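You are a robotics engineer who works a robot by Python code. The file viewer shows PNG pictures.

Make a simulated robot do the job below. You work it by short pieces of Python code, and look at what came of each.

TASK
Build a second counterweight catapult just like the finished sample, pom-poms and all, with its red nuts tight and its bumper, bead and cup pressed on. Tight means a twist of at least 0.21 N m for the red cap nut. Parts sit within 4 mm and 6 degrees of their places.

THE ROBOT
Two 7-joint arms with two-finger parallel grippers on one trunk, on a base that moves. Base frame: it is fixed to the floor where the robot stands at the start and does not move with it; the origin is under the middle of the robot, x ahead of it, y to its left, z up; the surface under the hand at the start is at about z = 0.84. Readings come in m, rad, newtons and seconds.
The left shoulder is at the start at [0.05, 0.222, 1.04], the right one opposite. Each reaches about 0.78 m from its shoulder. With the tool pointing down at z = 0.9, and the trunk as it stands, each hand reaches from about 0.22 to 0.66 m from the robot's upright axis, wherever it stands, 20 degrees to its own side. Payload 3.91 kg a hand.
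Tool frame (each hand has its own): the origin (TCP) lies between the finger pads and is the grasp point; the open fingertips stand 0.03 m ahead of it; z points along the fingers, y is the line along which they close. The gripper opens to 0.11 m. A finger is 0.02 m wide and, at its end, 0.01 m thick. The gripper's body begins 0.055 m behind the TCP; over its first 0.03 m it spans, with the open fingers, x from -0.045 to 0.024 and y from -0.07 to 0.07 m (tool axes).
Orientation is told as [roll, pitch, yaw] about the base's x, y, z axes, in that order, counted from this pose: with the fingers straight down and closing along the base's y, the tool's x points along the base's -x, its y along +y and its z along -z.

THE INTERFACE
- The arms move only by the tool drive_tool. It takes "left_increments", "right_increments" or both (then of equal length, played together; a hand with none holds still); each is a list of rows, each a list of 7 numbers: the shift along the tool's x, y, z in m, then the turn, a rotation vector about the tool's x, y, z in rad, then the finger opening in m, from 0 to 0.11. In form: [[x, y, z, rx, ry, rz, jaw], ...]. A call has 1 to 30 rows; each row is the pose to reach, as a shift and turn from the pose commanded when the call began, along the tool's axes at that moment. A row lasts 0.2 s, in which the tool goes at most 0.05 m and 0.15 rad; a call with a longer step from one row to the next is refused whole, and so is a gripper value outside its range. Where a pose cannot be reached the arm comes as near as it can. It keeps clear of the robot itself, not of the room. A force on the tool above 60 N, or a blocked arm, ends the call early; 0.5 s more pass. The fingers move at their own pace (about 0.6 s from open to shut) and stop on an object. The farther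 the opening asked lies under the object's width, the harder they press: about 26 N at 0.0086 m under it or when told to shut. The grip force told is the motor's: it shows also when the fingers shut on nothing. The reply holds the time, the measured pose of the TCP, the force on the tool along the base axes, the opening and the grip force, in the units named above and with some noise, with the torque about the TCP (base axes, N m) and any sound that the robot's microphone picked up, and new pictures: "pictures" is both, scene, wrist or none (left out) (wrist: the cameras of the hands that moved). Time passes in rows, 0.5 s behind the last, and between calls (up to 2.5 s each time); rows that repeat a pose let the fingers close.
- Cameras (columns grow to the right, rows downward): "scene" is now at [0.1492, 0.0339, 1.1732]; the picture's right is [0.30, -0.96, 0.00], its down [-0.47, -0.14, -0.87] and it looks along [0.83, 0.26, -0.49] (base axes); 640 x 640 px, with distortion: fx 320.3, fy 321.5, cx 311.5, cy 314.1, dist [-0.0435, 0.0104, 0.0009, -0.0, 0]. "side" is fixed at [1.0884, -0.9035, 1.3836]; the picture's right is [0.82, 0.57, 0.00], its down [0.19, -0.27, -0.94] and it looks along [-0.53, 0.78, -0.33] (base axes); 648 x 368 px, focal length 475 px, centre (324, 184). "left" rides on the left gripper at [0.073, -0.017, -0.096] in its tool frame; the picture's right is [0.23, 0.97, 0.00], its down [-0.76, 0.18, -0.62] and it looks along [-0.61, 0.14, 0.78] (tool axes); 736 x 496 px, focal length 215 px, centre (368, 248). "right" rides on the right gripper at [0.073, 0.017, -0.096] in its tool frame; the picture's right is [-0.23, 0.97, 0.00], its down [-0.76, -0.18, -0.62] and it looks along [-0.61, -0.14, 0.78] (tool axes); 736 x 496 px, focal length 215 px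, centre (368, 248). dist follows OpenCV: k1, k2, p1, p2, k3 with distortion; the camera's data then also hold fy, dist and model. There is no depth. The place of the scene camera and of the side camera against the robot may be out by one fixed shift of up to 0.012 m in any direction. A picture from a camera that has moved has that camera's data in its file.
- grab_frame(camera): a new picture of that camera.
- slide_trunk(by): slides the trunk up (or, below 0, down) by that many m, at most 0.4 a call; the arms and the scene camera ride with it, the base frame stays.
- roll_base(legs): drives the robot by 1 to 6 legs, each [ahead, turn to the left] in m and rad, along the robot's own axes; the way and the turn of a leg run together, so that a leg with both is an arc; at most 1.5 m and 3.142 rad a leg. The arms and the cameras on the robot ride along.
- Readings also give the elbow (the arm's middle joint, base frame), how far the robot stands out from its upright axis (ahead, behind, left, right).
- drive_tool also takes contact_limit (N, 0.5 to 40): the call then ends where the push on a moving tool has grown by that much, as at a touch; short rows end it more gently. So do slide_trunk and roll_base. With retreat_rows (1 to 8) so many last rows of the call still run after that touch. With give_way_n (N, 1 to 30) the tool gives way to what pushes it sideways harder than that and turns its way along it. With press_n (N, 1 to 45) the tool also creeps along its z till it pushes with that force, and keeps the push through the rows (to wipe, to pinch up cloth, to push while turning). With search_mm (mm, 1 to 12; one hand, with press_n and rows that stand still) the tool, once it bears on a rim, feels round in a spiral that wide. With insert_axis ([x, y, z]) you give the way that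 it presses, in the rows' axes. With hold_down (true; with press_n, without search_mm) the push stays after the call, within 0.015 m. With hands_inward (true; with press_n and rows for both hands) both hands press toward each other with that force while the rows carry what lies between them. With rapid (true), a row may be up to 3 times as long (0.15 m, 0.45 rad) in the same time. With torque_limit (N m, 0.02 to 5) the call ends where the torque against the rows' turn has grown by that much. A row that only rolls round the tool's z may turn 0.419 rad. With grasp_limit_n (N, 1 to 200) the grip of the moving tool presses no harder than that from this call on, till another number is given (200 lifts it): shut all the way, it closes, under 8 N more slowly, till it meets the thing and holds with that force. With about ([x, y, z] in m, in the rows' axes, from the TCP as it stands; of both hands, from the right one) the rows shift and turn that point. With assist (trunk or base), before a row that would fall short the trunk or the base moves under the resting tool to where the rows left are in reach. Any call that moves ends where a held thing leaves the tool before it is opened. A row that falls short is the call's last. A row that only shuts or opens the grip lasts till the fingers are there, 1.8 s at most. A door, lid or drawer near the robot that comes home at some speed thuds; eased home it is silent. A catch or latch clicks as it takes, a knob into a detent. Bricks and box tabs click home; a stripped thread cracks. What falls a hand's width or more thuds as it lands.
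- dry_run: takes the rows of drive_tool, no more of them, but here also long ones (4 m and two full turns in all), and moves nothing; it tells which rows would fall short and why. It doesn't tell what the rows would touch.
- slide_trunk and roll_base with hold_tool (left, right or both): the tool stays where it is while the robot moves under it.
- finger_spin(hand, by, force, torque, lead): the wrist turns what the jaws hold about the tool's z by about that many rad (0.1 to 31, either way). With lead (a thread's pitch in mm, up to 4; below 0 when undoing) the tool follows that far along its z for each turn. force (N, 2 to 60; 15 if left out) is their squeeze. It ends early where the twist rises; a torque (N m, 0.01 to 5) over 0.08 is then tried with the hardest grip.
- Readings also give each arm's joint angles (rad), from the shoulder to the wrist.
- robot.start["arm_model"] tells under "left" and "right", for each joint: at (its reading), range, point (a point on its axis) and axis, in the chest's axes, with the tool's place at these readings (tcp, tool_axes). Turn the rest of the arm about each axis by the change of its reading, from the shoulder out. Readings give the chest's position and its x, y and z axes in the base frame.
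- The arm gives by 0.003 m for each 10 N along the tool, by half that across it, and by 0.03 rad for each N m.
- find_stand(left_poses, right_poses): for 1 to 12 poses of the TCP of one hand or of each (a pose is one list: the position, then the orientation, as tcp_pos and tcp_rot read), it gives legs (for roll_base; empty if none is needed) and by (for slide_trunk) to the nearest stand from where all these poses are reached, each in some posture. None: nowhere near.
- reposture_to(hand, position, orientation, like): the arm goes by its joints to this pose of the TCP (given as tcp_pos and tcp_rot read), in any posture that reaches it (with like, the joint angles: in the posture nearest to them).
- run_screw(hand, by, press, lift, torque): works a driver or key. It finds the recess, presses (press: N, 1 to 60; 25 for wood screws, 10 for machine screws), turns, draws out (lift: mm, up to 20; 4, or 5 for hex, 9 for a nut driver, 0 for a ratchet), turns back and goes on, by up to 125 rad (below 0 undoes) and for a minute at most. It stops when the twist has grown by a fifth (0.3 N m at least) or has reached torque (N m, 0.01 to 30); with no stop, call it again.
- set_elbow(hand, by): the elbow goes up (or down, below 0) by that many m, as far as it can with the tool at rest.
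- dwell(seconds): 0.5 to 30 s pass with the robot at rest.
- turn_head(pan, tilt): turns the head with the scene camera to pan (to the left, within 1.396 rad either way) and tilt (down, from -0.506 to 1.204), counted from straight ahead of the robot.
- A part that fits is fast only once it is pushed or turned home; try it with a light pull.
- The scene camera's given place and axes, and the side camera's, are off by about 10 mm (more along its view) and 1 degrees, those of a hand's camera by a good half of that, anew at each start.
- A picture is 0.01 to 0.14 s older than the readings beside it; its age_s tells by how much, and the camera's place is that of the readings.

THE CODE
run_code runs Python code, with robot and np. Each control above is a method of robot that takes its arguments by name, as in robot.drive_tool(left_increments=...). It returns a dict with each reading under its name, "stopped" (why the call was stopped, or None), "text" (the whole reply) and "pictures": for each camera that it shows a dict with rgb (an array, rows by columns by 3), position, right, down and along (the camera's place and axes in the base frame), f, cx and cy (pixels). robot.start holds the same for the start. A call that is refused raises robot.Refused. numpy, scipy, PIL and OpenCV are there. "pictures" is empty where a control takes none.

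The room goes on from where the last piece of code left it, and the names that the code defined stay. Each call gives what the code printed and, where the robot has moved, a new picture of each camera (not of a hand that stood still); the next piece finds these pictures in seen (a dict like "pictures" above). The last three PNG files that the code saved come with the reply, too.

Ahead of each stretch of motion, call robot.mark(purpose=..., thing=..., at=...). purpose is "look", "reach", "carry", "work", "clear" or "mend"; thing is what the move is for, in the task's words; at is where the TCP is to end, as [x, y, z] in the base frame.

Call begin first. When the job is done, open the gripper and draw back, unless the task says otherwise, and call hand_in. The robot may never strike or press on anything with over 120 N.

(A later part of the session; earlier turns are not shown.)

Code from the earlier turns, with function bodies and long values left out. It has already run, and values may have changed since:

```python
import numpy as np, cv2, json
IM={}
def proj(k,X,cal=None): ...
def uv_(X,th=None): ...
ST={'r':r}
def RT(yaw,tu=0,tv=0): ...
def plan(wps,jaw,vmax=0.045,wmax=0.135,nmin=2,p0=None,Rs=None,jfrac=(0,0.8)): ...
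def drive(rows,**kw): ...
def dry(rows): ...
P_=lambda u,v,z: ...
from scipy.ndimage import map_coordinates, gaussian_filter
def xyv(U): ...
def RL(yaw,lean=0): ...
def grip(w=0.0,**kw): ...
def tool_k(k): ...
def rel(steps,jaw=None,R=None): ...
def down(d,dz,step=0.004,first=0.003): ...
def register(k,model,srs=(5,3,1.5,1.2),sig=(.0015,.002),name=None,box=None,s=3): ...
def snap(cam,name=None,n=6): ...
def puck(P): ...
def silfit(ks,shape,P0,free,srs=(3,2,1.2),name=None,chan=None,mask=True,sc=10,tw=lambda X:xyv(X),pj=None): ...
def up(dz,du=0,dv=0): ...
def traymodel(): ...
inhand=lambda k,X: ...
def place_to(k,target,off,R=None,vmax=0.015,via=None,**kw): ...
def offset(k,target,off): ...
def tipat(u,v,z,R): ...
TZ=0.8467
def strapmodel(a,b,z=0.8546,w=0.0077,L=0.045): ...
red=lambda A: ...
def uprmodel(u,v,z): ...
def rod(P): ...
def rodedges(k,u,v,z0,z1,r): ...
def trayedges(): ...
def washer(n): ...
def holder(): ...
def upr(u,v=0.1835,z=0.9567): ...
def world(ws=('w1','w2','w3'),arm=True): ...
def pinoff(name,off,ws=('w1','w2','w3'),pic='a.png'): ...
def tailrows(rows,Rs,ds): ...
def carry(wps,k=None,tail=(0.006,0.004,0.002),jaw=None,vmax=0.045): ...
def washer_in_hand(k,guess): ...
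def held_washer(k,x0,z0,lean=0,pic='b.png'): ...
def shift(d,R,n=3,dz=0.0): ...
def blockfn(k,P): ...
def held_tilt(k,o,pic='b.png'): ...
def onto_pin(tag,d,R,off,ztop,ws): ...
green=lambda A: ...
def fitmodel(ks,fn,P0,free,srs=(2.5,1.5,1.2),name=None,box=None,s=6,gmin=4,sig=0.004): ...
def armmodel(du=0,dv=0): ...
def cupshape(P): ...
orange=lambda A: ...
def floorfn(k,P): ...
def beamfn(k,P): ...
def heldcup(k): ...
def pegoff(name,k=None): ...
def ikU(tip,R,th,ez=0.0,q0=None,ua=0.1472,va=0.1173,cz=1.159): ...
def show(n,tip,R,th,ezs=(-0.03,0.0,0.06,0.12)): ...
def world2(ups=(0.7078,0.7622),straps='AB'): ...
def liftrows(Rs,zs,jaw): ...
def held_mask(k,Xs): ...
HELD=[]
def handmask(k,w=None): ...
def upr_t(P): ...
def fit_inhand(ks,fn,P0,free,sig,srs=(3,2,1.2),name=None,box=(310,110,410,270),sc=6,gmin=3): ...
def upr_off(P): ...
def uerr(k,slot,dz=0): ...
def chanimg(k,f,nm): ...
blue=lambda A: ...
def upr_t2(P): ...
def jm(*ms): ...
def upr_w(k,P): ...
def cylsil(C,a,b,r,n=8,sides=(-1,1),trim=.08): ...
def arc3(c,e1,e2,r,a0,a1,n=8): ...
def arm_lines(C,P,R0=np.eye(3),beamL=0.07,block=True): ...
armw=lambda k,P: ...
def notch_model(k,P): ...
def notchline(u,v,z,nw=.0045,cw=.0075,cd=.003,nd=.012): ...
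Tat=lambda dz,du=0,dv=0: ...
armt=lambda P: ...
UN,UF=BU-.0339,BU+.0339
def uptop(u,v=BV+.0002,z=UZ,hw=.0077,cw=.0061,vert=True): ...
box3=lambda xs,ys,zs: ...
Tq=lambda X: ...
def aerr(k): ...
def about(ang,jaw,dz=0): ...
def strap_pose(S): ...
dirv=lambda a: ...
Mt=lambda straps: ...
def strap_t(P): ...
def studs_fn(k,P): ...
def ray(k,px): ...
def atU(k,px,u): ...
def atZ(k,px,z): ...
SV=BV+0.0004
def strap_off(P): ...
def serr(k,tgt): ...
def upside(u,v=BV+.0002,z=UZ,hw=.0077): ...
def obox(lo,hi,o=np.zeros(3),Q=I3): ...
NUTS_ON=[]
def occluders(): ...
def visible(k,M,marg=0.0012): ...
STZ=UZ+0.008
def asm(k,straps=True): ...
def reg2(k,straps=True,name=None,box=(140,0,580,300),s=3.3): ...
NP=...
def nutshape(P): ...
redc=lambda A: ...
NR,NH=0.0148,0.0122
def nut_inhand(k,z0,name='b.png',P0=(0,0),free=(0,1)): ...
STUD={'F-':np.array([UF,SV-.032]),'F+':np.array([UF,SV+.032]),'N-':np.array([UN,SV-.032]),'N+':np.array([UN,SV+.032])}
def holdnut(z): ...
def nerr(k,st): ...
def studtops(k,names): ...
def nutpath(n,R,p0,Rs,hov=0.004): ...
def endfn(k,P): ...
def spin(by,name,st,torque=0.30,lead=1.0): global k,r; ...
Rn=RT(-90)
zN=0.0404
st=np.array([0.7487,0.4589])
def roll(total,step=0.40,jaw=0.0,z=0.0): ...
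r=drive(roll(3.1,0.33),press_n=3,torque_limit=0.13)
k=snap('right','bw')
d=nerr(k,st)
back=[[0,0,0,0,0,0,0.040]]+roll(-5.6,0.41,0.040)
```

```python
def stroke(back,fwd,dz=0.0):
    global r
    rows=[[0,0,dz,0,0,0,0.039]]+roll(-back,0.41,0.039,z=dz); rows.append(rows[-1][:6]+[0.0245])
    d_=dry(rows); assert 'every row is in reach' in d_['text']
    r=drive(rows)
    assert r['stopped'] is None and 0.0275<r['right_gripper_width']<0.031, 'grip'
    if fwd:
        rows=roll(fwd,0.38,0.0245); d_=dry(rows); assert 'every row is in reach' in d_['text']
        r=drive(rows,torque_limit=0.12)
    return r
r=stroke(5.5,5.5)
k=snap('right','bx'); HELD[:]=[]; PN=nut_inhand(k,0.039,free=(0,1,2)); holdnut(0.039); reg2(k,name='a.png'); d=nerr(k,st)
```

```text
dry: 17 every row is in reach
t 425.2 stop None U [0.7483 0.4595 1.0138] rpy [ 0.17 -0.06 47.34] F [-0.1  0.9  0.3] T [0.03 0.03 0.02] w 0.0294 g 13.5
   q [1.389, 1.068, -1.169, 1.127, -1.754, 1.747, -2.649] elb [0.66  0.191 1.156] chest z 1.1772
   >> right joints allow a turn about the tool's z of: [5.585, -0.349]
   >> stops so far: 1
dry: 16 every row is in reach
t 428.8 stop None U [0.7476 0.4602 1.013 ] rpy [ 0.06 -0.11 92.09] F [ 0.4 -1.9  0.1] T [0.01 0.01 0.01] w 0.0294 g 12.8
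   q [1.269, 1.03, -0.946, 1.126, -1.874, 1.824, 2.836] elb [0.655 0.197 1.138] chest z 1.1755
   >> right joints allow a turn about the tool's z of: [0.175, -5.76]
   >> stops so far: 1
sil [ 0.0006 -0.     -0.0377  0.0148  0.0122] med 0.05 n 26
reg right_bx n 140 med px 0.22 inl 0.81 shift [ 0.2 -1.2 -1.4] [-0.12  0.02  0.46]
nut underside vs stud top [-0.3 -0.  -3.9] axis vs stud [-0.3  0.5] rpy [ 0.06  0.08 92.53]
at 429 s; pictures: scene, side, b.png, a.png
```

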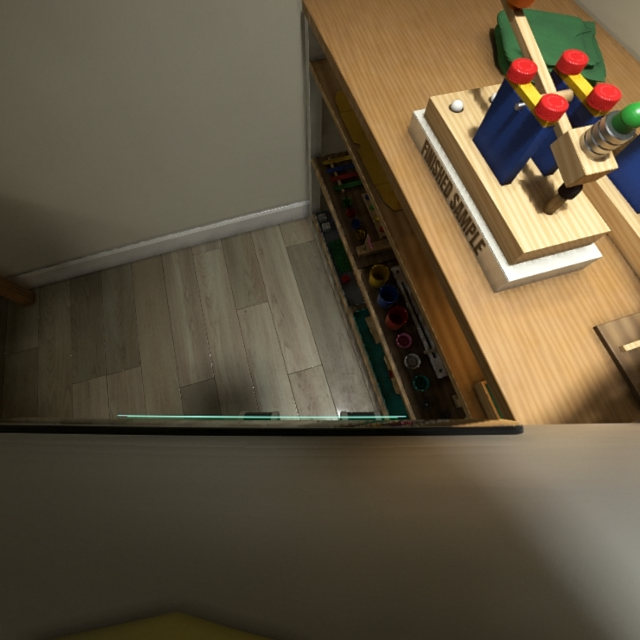

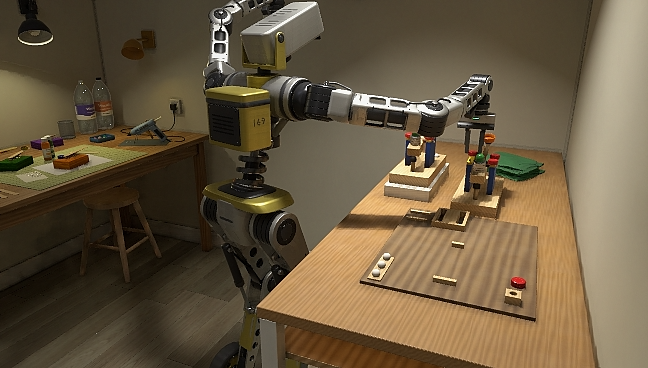

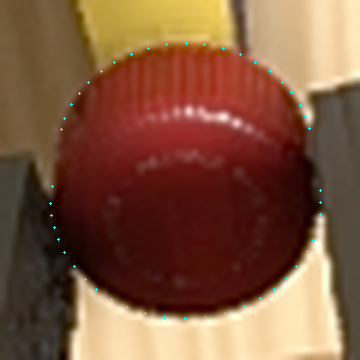

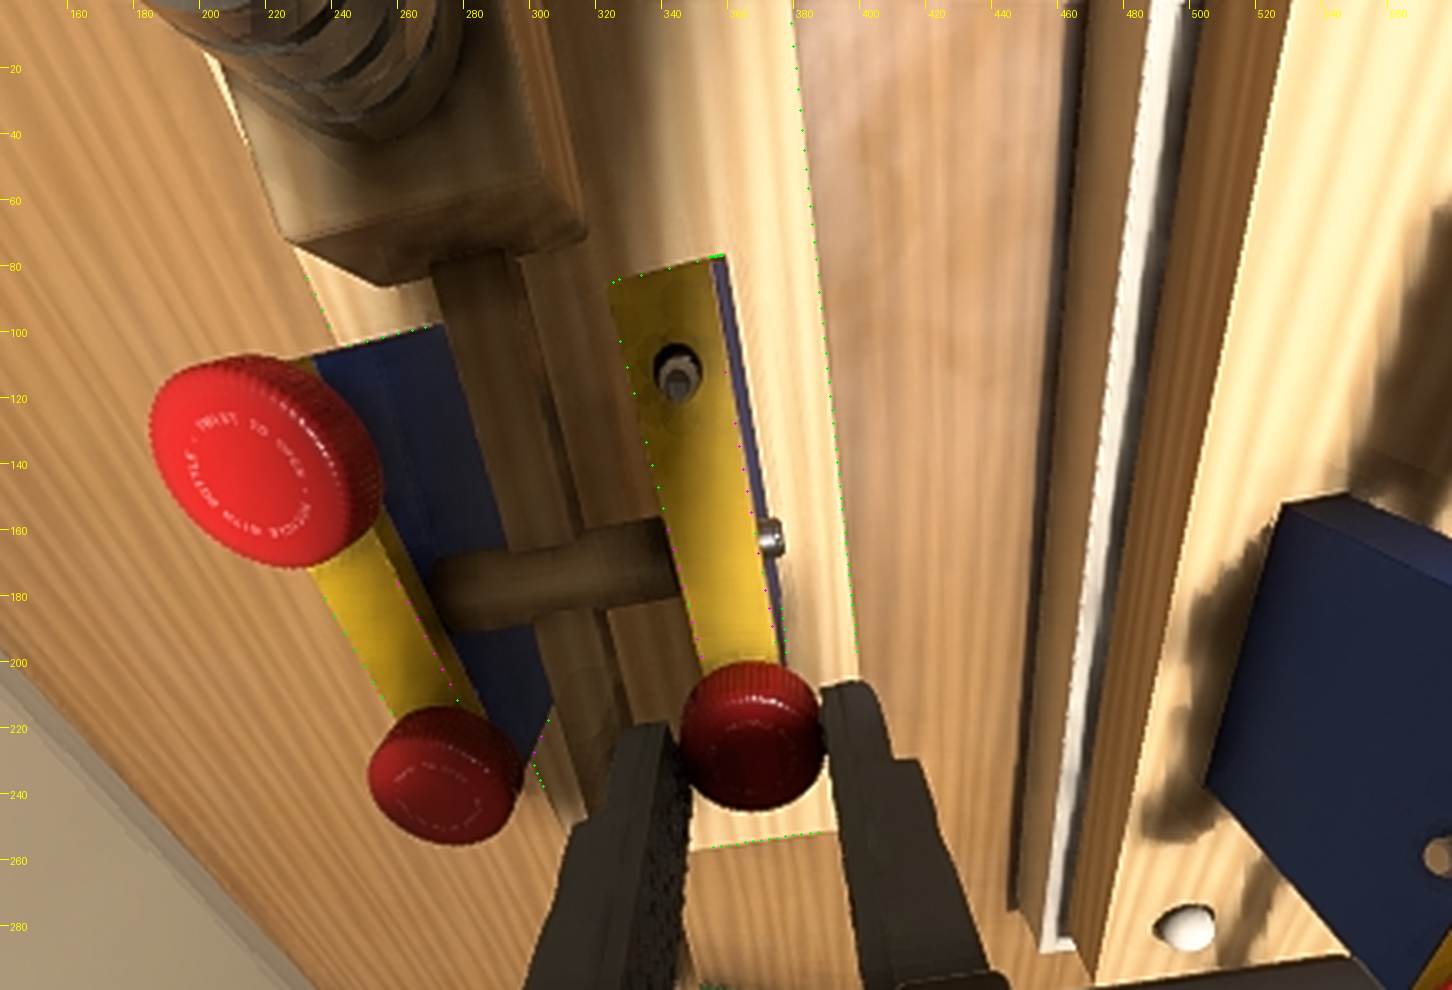

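```python
tot=8.6
for i in range(2):
    r=stroke(5.65,5.65,dz=0.0009)
    if r['stopped']: break
    tot+=5.65
print(tot)
k=snap('right','by'); HELD[:]=[]; PN=nut_inhand(k,0.038,free=(0,1,2)); holdnut(0.038); reg2(k,name='a.png'); d=nerr(k,st); print(uv_(tool_k(k)[0]))
```

```text
dry: 18 every row is in reach
t 433.1 stop None U [0.7477 0.4598 1.0126] rpy [-0.    0.11 55.99] F [ 0.3 -0.6 -0.1] T [0.02 0.03 0.  ] w 0.0294 g 13.7
   q [1.393, 1.065, -1.173, 1.124, -1.756, 1.752, -2.801] elb [0.661 0.19  1.154] chest z 1.1756
   >> right joints allow a turn about the tool's z of: [5.76, -0.175]
   >> stops so far: 1
dry: 17 every row is in reach
t 436.9 stop None U [0.748  0.4596 1.0112] rpy [-0.11  0.06 92.2 ] F [-0.5 -1.2 -0.5] T [0.02 0.04 0.05] w 0.0294 g 12.9
   q [1.258, 1.031, -0.939, 1.129, -1.878, 1.822, 2.834] elb [0.653 0.194 1.138] chest z 1.1765
   >> right joints allow a turn about the tool's z of: [0.175, -5.76]
   >> stops so far: 1
dry: 18 every row is in reach
t 441.4 stop None U [0.749  0.4592 1.0119] rpy [ 0.11  0.06 55.94] F [-0.8 -0.  -0.3] T [ 0.01  0.04 -0.01] w 0.0294 g 12.7
   q [1.388, 1.066, -1.168, 1.126, -1.756, 1.749, -2.801] elb [0.659 0.19  1.156] chest z 1.1765
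   >> right joints allow a turn about the tool's z of: [5.76, -0.175]
   >> stops so far: 1
dry: 17 every row is in reach
t 445.2 stop None U [0.7484 0.4606 1.0112] rpy [-0.17 -0.11 92.26] F [0.7 2.  2.4] T [ 0.   -0.05  0.03] w 0.0294 g 12.6
   q [1.269, 1.04, -0.963, 1.138, -1.862, 1.808, 2.838] elb [0.658 0.194 1.137] chest z 1.1763
   >> right joints allow a turn about the tool's z of: [0.175, -5.76]
   >> stops so far: 1
19.9
sil [-0.0001 -0.     -0.0386  0.0148  0.0122] med 0.08 n 26
reg right_by n 118 med px 0.29 inl 0.86 shift [ 1.2 -0.3 -0.9] [-0.24  0.06  0.49]
nut underside vs stud top [-0.1  1.3 -6.6] axis vs stud [-0.1  1.2] rpy [-0.07  0.   92.86]
[0.7485 0.4601 1.011 ]
at 445 s; pictures: scene, side, b.png, a.png
```

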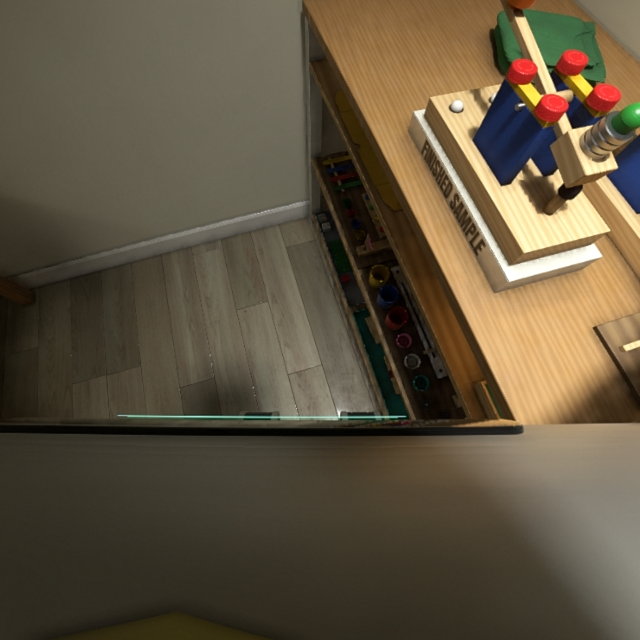

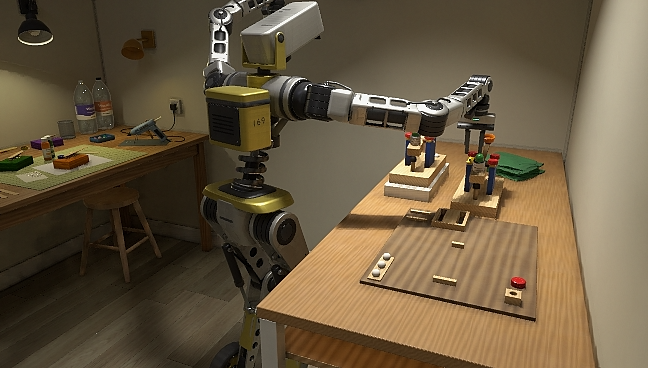

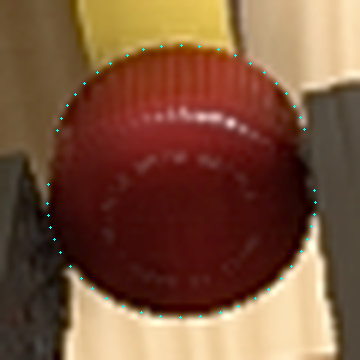

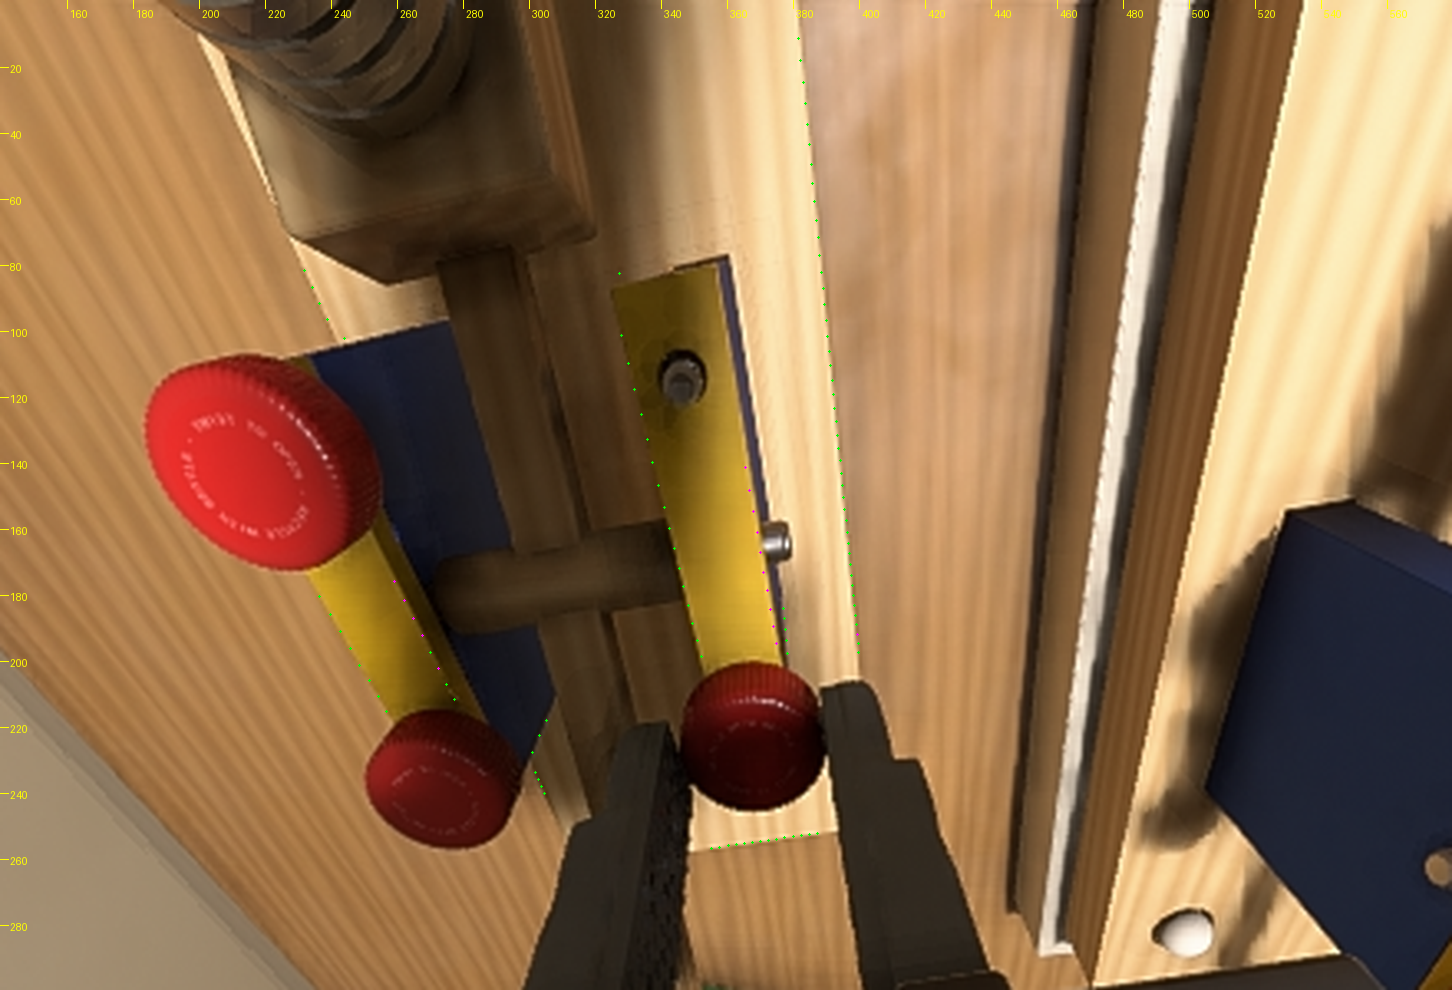

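```python
r=stroke(5.65,0,dz=0.0005)
a=np.cumsum([0.18,0.36]+[0.38]*8+[0.28,0.2,0.15]+[0.11]*10); print(a)
rows=[[0,0,0,0,0,float(x),0.0245] for x in a]
q0=r['right_joint angles'][6]
d_=dry(rows); assert 'every row is in reach' in d_['text']
r=drive(rows,torque_limit=0.10)
print('turned',r['right_joint angles'][6]-q0)
k=snap('right','bz'); HELD[:]=[]; PN=nut_inhand(k,0.038,free=(0,1,2)); holdnut(0.038); reg2(k,name='a.png'); d=nerr(k,st); print(uv_(tool_k(k)[0]))
```

```text
dry: 18 every row is in reach
t 449.7 stop None U [0.7491 0.4597 1.0117] rpy [ 0.23  0.   56.28] F [0.2 1.  0.1] T [0.01 0.05 0.04] w 0.0294 g 13.0
   q [1.389, 1.072, -1.175, 1.129, -1.747, 1.744, -2.806] elb [0.657 0.187 1.153] chest z 1.1762
   >> right joints allow a turn about the tool's z of: [5.76, -0.175]
   >> stops so far: 1
[0.18 0.54 0.92 1.3  1.68 2.06 2.44 2.82 3.2  3.58 3.86 4.06 4.21 4.32 4.43 4.54 4.65 4.76 4.87 4.98 5.09 5.2  5.31]
dry: 23 every row is in reach
t 454.7 stop stopped in row 23 (right hand): the torque grew by the amount asked; the commanded pose is now the measured one U [0.7477 0.4598 1.0108] rpy [  0.06  -0.11 124.12] F [ 0.1 -0.3  0.4] T [-0.01  0.   -0.02] w 0.0294 g 13.5
   q [1.251, 1.035, -0.951, 1.131, -1.868, 1.805, 2.278] elb [0.656 0.196 1.142] chest z 1.1799
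   >> right joints allow a turn about the tool's z of: [0.698, -5.236]
   >> stops so far: 1
   >> stopped in row 23 (right hand): the torque grew by the amount asked; the commanded pose is now the measured one
turned 5.084
sil [-0.0004 -0.0001 -0.0381  0.0148  0.0122] med 0.06 n 26
reg right_bz n 90 med px 0.22 inl 0.89 shift [-0.3 -0.9 -1.9] [0.05 0.01 0.09]
nut underside vs stud top [-0.3 -0.  -7.4] axis vs stud [-0.1 -0.4] rpy [  0.05  -0.1  124.12]
[0.7487 0.4585 1.0097]
at 455 s; pictures: scene, right, side, b.png, a.png
```

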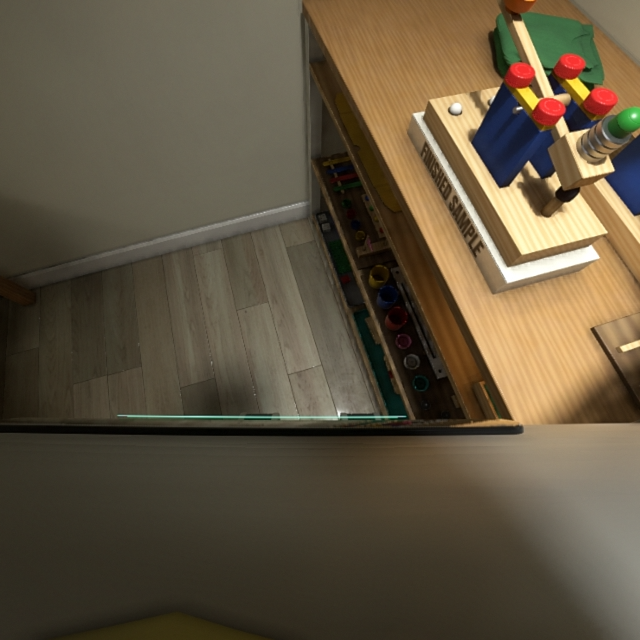

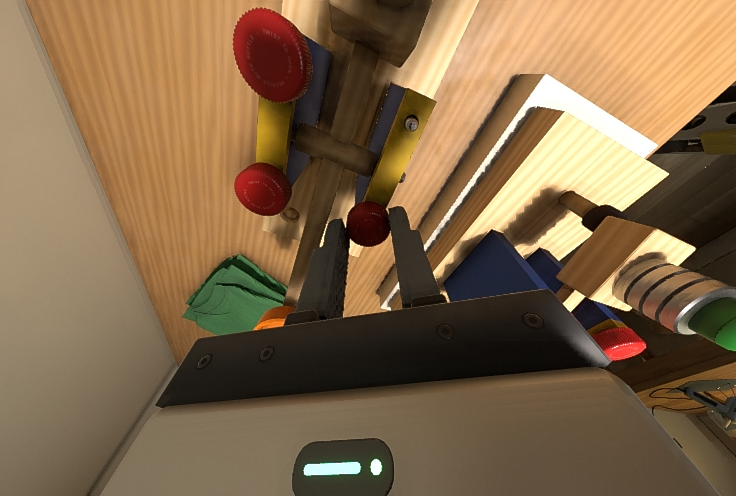

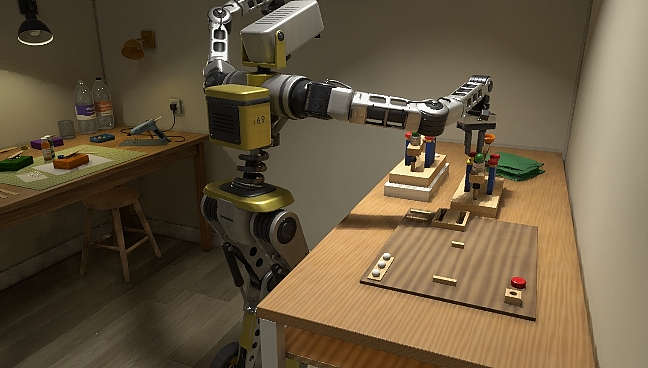

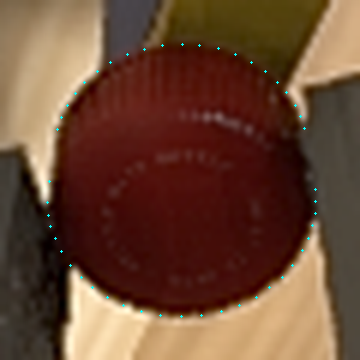

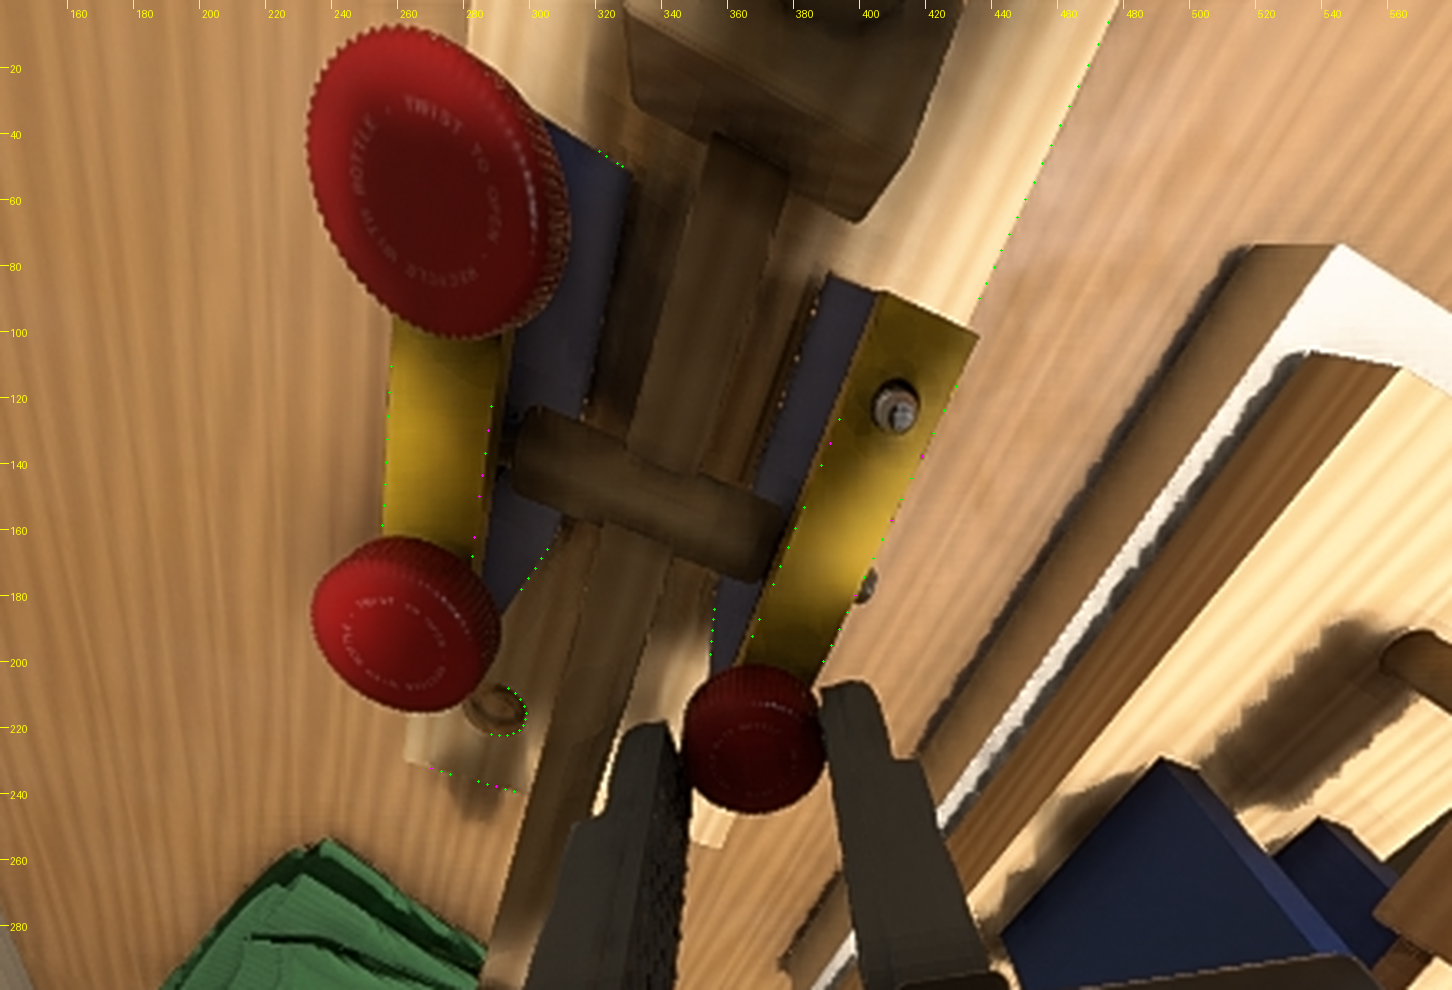

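```python
def tighten(lim=0.29,n=28,step=0.012):
    global r
    q0=ST['r']['right_joint angles'][6]
    rows=[[0,0,0,0,0,0,0.0]]+[[0,0,0,0,0,float(step*(i+1)),0.0] for i in range(n)]
    d_=dry(rows); assert 'every row is in reach' in d_['text']
    r=drive(rows,torque_limit=lim); print('turned',round(r['right_joint angles'][6]-q0,3))
    return r
r=tighten()
k=snap('right','ca'); HELD[:]=[]; PN=nut_inhand(k,0.038,free=(0,1,2)); holdnut(0.038); reg2(k); d=nerr(k,st)
```

```text
dry: 29 every row is in reach
t 461.6 stop stopped in row 25 (right hand): the torque grew by the amount asked; the commanded pose is now the measured one U [0.7481 0.4596 1.0108] rpy [  0.23  -0.23 109.28] F [-1.2  0.4 -0.2] T [ 0.    0.01 -0.01] w 0.0287 g 24.9
   q [1.243, 1.033, -0.934, 1.131, -1.876, 1.808, 2.534] elb [0.655 0.194 1.137] chest z 1.1799
   >> right joints allow a turn about the tool's z of: [0.524, -5.411]
   >> stops so far: 1
   >> stopped in row 25 (right hand): the torque grew by the amount asked; the commanded pose is now the measured one
turned 0.256
sil [-0.0005 -0.0001 -0.0382  0.0148  0.0122] med 0.06 n 26
reg right_ca n 152 med px 0.23 inl 0.86 shift [-0.5 -0.4 -1.4] [-0.04  0.07  0.13]
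nut underside vs stud top [-0.2  0.4 -7.9] axis vs stud [-0.1 -0. ] rpy [  0.1   -0.14 109.42]
at 462 s; pictures: scene, right, side, b.png
```

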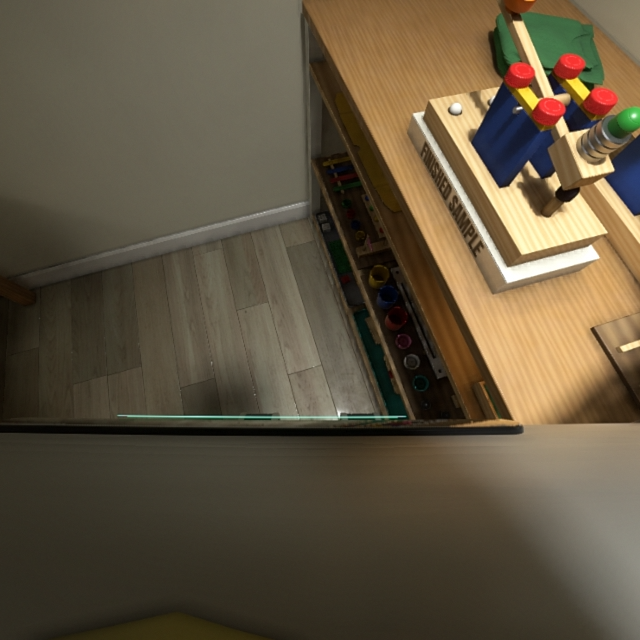

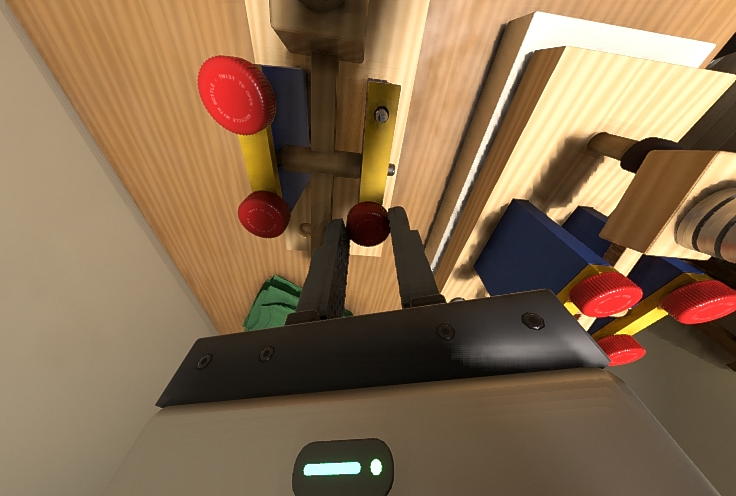

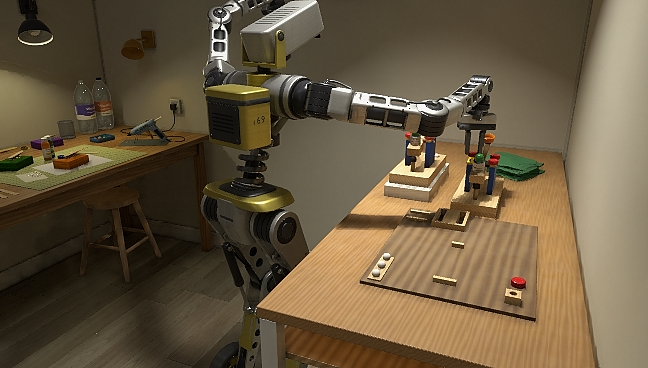

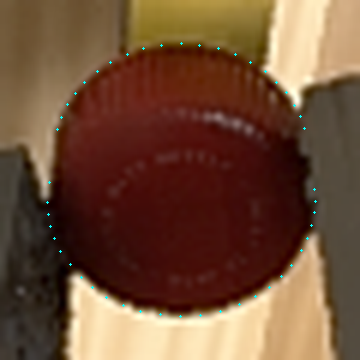

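```python
def ring(k,u,v,z,r0=0.0072,r1=0.0102):
    th=np.radians(np.arange(0,360,1.0)); rs=np.linspace(r0,r1,10)
    X=np.stack([u+np.outer(rs,np.cos(th)),v+np.outer(rs,np.sin(th)),np.full((10,360),z)],-1)
    q=proj(k,xyv(X)).astype(np.float32); A=IM[k]['rgb'].astype(np.float32); G=A[...,1]+A[...,2]
    G=G-cv2.GaussianBlur(G,(0,0),2.0)
    S=cv2.remap(G,q[...,0],q[...,1],cv2.INTER_CUBIC); S=gaussian_filter(S,(1,2.5),mode=('nearest','wrap')); S-=S.mean(1,keepdims=True); return S/np.linalg.norm(S)
def nutc(k,u,v,z0):
    import io,contextlib
    with contextlib.redirect_stdout(io.StringIO()): P=silfit([k],nutshape,[u,v,z0,NR,NH],[0,1],chan=redc)
    return P[0],P[1],z0+NH
def angle(k,u,v,z0,tmpl):
    c=nutc(k,u,v,z0); best=(-1,0)
    for du in (-.0006,-.0003,0,.0003,.0006):
        for dv in (-.0006,-.0003,0,.0003,.0006):
            S=ring(k,c[0]+du,c[1]+dv,c[2]); cc=np.real(np.fft.ifft((np.fft.fft(S,axis=1)*np.conj(np.fft.fft(tmpl,axis=1))).sum(0))); j=cc.argmax()
            if cc[j]>best[0]: best=(cc[j],j+(cc[j-1]-cc[(j+1)%360])/(2*(cc[j-1]-2*cc[j]+cc[(j+1)%360])))
    return round(best[1],1),round(float(best[0]),2)
HELD[:]=[]
tm=ring('right_by',*nutc('right_by',*STUD['F-'],STZ))
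print('nut1 before',[angle(kk,*NP['n1'],TZ,tm) for kk in ('right_bb','right_ac')],[angle(kk,UF,.395,z,tm) for kk,z in (('right_be',.9807),('right_bf',.9764))])
print('nut1 after',[angle(kk,*STUD['F-'],STZ,tm) for kk in ('right_bi','right_bp','right_bx','right_ca')])
print('nut2 before',[angle(kk,*NP['n2'],TZ,tm) for kk in ('right_bj','right_ac')],[angle(kk,.8147,.459,z,tm) for kk,z in (('right_bm',.9793),('right_bn',.9753))])
print('nut2 after',[angle(kk,*STUD['F+'],STZ,tm) for kk in ('right_bq','right_bt','right_bv','right_bz','right_ca')])
print('nut3 before',[angle(kk,*NP['n4'],TZ,tm) for kk in ('right_br','right_am')],[angle(kk,.7487,.459,z,tm) for kk,z in (('right_bu',.982),('right_bv',.9757))])
print('nut3 after',[angle(kk,*STUD['N+'],STZ,tm) for kk in ('right_bz','right_ca')])
```

```text
nut1 before [(np.float64(13.5), 0.6), (np.float64(228.1), 0.31)] [(np.float64(13.8), 0.72), (np.float64(13.9), 0.78)]
nut1 after [(np.float64(-0.2), 0.78), (np.float64(-0.2), 0.95), (np.float64(0.2), 0.96), (np.float64(0.2), 0.96)]
nut2 before [(np.float64(240.6), 0.54), (np.float64(45.1), 0.48)] [(np.float64(45.0), 0.69), (np.float64(261.1), 0.59)]
nut2 after [(np.float64(28.5), 0.76), (np.float64(29.1), 0.8), (np.float64(29.1), 0.74), (np.float64(28.8), 0.89), (np.float64(29.2), 0.85)]
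nut3 before [(np.float64(287.7), 0.69), (np.float64(287.8), 0.82)] [(np.float64(287.9), 0.79), (np.float64(288.2), 0.8)]
nut3 after [(np.float64(292.2), 0.62), (np.float64(83.7), 0.59)]
at 462 s; pictures: none, as the robot has not moved
```

```python
q0=ST['r']['right_joint angles'][6]
r=drive([[0,0,0,0,0,a,0.0] for a in (0.02,0.04,0.06,0.075,0.075,0.075)],torque_limit=0.42)
print('turned',round(r['right_joint angles'][6]-q0,3)); print(r['text'][-400:])
k=snap('right','cb'); HELD[:]=[]; holdnut(0.038); reg2(k); HELD[:]=[]
print(angle(k,*STUD['N+'],STZ,tm))
```

```text
t 463.3 stop None U [0.7478 0.4593 1.0109] rpy [ -0.06  -0.17 105.55] F [ 0.2 -0.4  0.4] T [0.   0.01 0.29] w 0.0287 g 25.2
   q [1.237, 1.035, -0.929, 1.136, -1.878, 1.808, 2.601] elb [0.657 0.191 1.139] chest z 1.1799
   >> right joints allow a turn about the tool's z of: [0.349, -5.585]
   >> stops so far: 1
turned 0.067
]
right_elbow: [0.6076, 0.3138, 1.1391]
right joints allow a turn about the tool's z of: [0.349, -5.585]
trunk travel left (down, up): [-0.422, 0.06]
robot x, y, heading: [0.1194, 0.1457, 1.485]
stands out: [0.542, 0.293, 0.455, 0.547]
chest position: [0.1208, 0.1452, 1.1799]
chest axes: [[0.0839, 0.9965, 0.0], [-0.9965, 0.0839, 0.0], [0.0, 0.0, 1.0]]
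head pan, tilt: [0.002, 1.197]
stops so far: 1
reg right_cb n 141 med px 0.19 inl 0.88 shift [ 0.5 -0.5 -0.4] [-0.13  0.12  0.23]
(np.float64(80.3), 0.56)
at 463 s; pictures: scene, right, side
```

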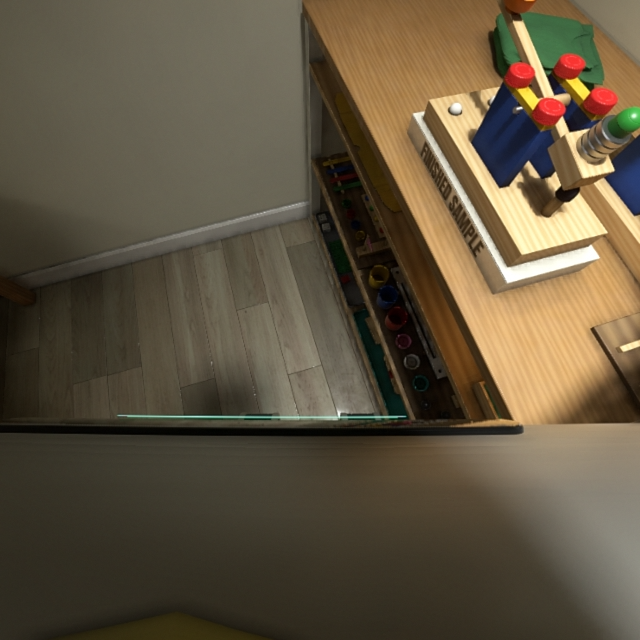

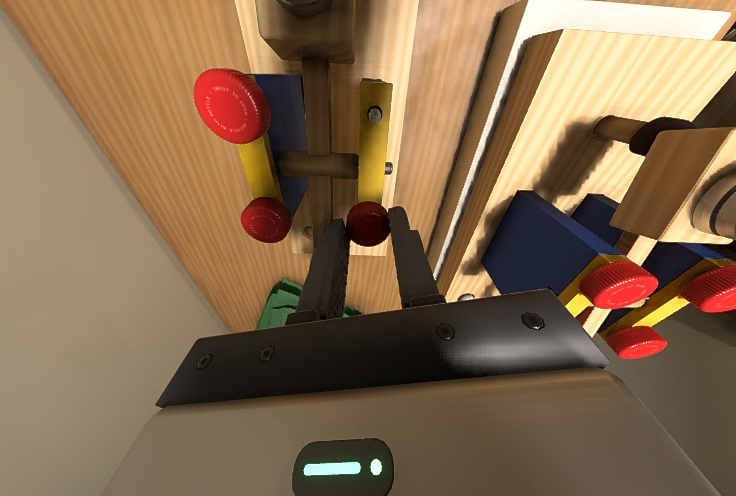

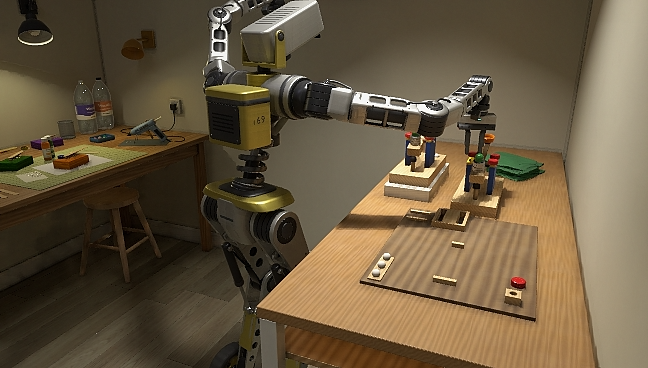

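```python
NUTS_ON[:]=[tuple(STUD[n]) for n in ('F-','F+','N+')]
P3=silfit(['right_br'],nutshape,[*NP['n3'],TZ,NR,NH],[0,1],chan=redc); NP['n3']=P3[:2].copy()
LE=8.0; R3=RL(-201,LE); print(uv_(R3[:,2]))
def leanT(u,v,zb,R,h=0.008,depth=0.0025): return P_(u,v,zb+h)+(depth-0.032)*R[:,2]
T3=leanT(*NP['n3'],TZ,R3); print(uv_(T3))
p0,Rs=tool_k(k)
W=[(p0+[0,0,0.035],Rs),(P_(0.765,0.41,1.072),RT(-248)),(P_(0.80,0.30,1.070),RT(-238)),(P_(0.875,0.05,1.01),RL(-212,6)),(T3+xyv((-0.010,0.022,0.075)),R3),(T3+xyv((-0.002,0.001,0.03)),R3),(T3+[0,0,0.003],R3)]
ST['jaw']=0.042
rows=plan(W,0.046,p0=p0,Rs=Rs,jfrac=(0.3,0.6)); ST['jaw']=0.0
for row in rows: print(np.round(uv_(p0+Rs@np.array(row[:3])),4),round(row[6],3))
d_=dry(rows)
d_=dry(plan(W[:-1]+[(T3+xyv((0.003,-0.001,-0.002)),R3)],0.046,p0=p0,Rs=Rs))
```

```text
sil [ 0.9263 -0.1061  0.8467  0.0148  0.0122] med 0.16 n 47
[ 0.1299 -0.0499 -0.9903]
[ 0.9224 -0.1046  0.8839]
[0.7488 0.4581 1.025 ] 0.046
[0.7511 0.4514 1.056 ] 0.046
[0.7642 0.4123 1.0719] 0.046
[0.778  0.3698 1.0717] 0.046
[0.7915 0.3271 1.0708] 0.046
[0.8048 0.2844 1.0692] 0.046
[0.8179 0.242  1.0639] 0.046
[0.8306 0.2    1.0551] 0.046
[0.8431 0.1585 1.0439] 0.046
[0.8553 0.1174 1.0313] 0.046
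[0.8673 0.0763 1.0182] 0.046
[0.8793 0.035  1.0057] 0.046
[ 0.8906 -0.0067  0.9942] 0.046
[ 0.9018 -0.0477  0.9804] 0.046
[ 0.9129 -0.0841  0.9574] 0.046
[ 0.9194 -0.1023  0.9224] 0.046
[ 0.9219 -0.1044  0.8973] 0.046
[ 0.9224 -0.1046  0.8869] 0.046
dry: 18 every row is in reach
dry: 19 every row is in reach
at 463 s; pictures: scene, side
```

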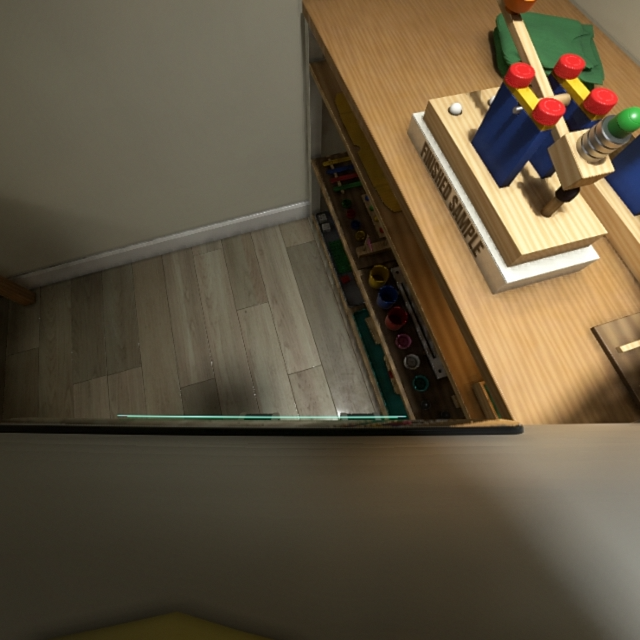

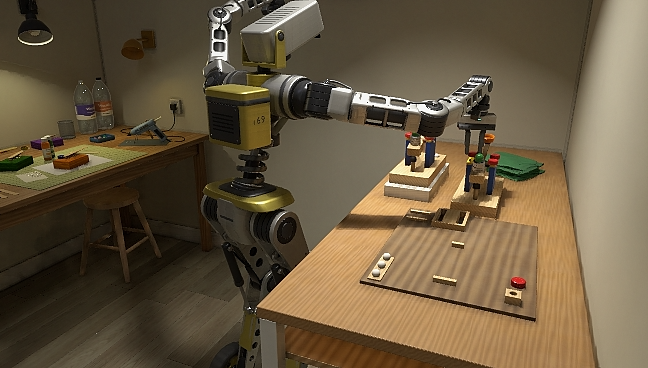

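```python
robot.mark(purpose="clear",thing="third red nut",at=list(map(float,p0)))
r=grip(0.039)
for i in (0,1): rows[i][6]=0.039
robot.mark(purpose="reach",thing="fourth red nut",at=list(map(float,T3)))
r=drive(rows)
k=snap('right','cc'); HELD[:]=[]
register(k,Mt([]),sig=(.002,.003),name='a.png',box=(0,0,736,330),s=2)
Pn=silfit([k],nutshape,[*NP['n3'],TZ,NR,NH],[0,1],name='b.png',chan=redc)
Pnz=silfit([k],nutshape,[*NP['n3'],TZ,NR,NH],[0,1,2],chan=redc)
d=offset(k,uv_(leanT(*Pn[:2],TZ,R3)),np.zeros(3))
```

```text
t 463.9 stop None U [0.7479 0.4592 1.0109] rpy [ -0.11  -0.23 105.04] F [0.7 0.5 0. ] T [-0.01 -0.03  0.02] w 0.0387 g 0.0
   q [1.237, 1.035, -0.929, 1.136, -1.878, 1.808, 2.609] elb [0.657 0.191 1.139] chest z 1.1799
   >> right joints allow a turn about the tool's z of: [0.349, -5.585]
   >> stops so far: 1
t 468.0 stop None U [ 0.9165 -0.105   0.887 ] rpy [ -0.23   8.14 158.32] F [-1.2  0.2 -0.3] T [-0.02 -0.01 -0.04] w 0.0459 g 0.0
   q [1.648, 1.958, -2.155, 0.672, -1.22, 1.101, 0.346] elb [ 0.618 -0.064  1.162] chest z 1.1826
   >> right joints allow a turn about the tool's z of: [2.793, -3.316]
   >> stops so far: 1
reg right_cc n 129 med px 0.19 inl 0.98 shift [-1.7  0.3 -0.8] [-0.01  0.02 -0.09]
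sil [ 0.9259 -0.105   0.8467  0.0148  0.0122] med 0.29 n 47
sil [ 0.9261 -0.1051  0.8473  0.0148  0.0122] med 0.26 n 47
offset mm [-7.5 -2.9  5. ] rpy [ -0.12   8.13 158.26]
at 468 s; pictures: scene, right, side, a.png, b.png
```

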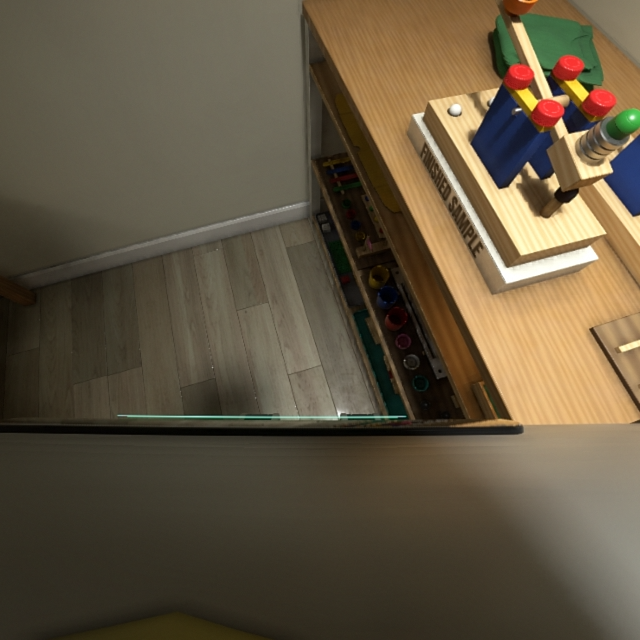

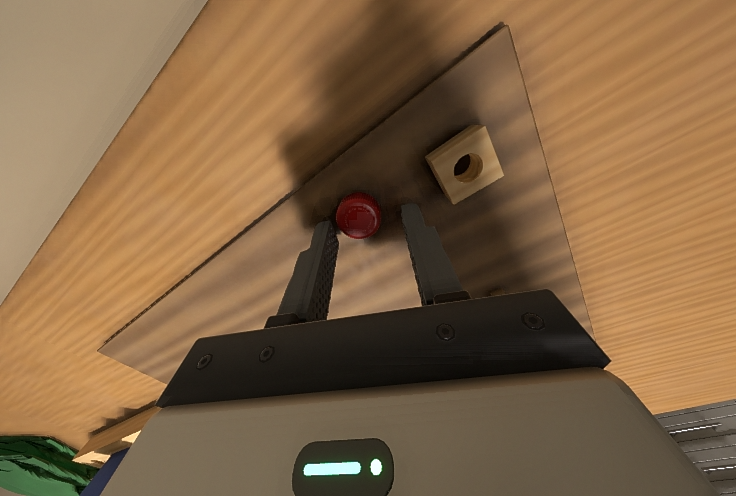

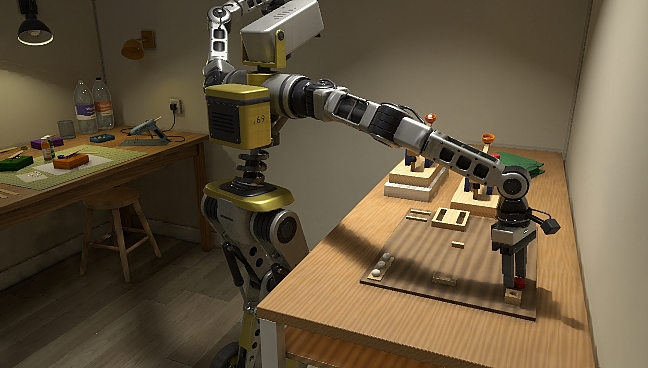

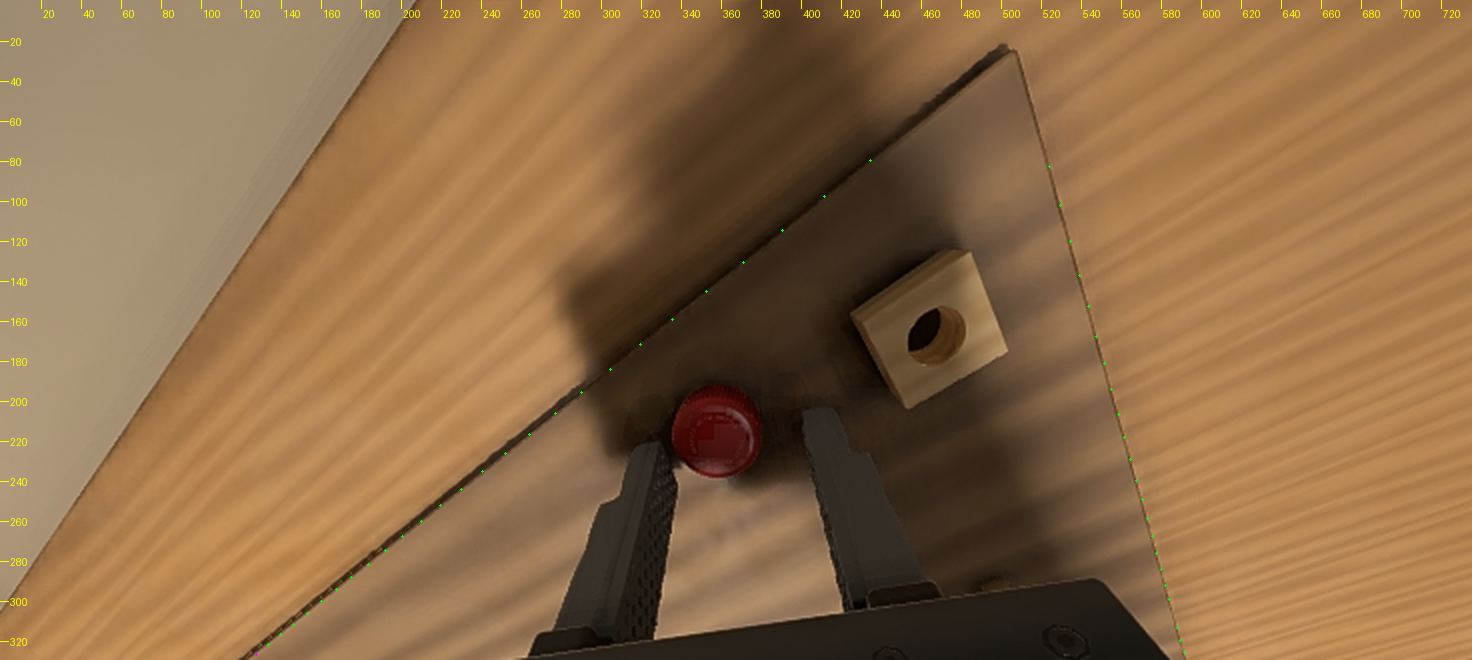

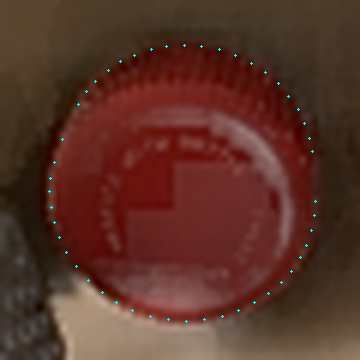

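```python
p,R=tool_k(k)
r=drive(rel([(0.005,0.002,-0.002),(0.007,0.0027,-0.004),(0.0074,0.0028,-0.0046)],R=R))
k=snap('right','cd')
register(k,Mt([]),sig=(.002,.003))
Pn=silfit([k],nutshape,[*Pn[:2],TZ,NR,NH],[0,1],name='b.png',chan=redc)
d=offset(k,uv_(leanT(*Pn[:2],TZ,R3)),np.zeros(3))
```

```text
t 468.7 stop None U [ 0.9221 -0.1043  0.8827] rpy [ -0.23   8.14 158.21] F [0.1 0.2 0.2] T [ 0.01 -0.    0.  ] w 0.0459 g 0.1
   q [1.737, 1.916, -2.248, 0.583, -1.196, 1.108, 0.305] elb [ 0.624 -0.056  1.154] chest z 1.1826
   >> right joints allow a turn about the tool's z of: [2.793, -3.316]
   >> stops so far: 1
reg right_cd n 123 med px 0.17 inl 0.97 shift [-2.2 -0.2 -0.2] [-0.06 -0.   -0.04]
sil [ 0.9256 -0.1047  0.8467  0.0148  0.0122] med 0.23 n 48
offset mm [-1.6 -1.4 -0.2] rpy [ -0.1    8.06 158.24]
at 469 s; pictures: scene, right, side, b.png
```

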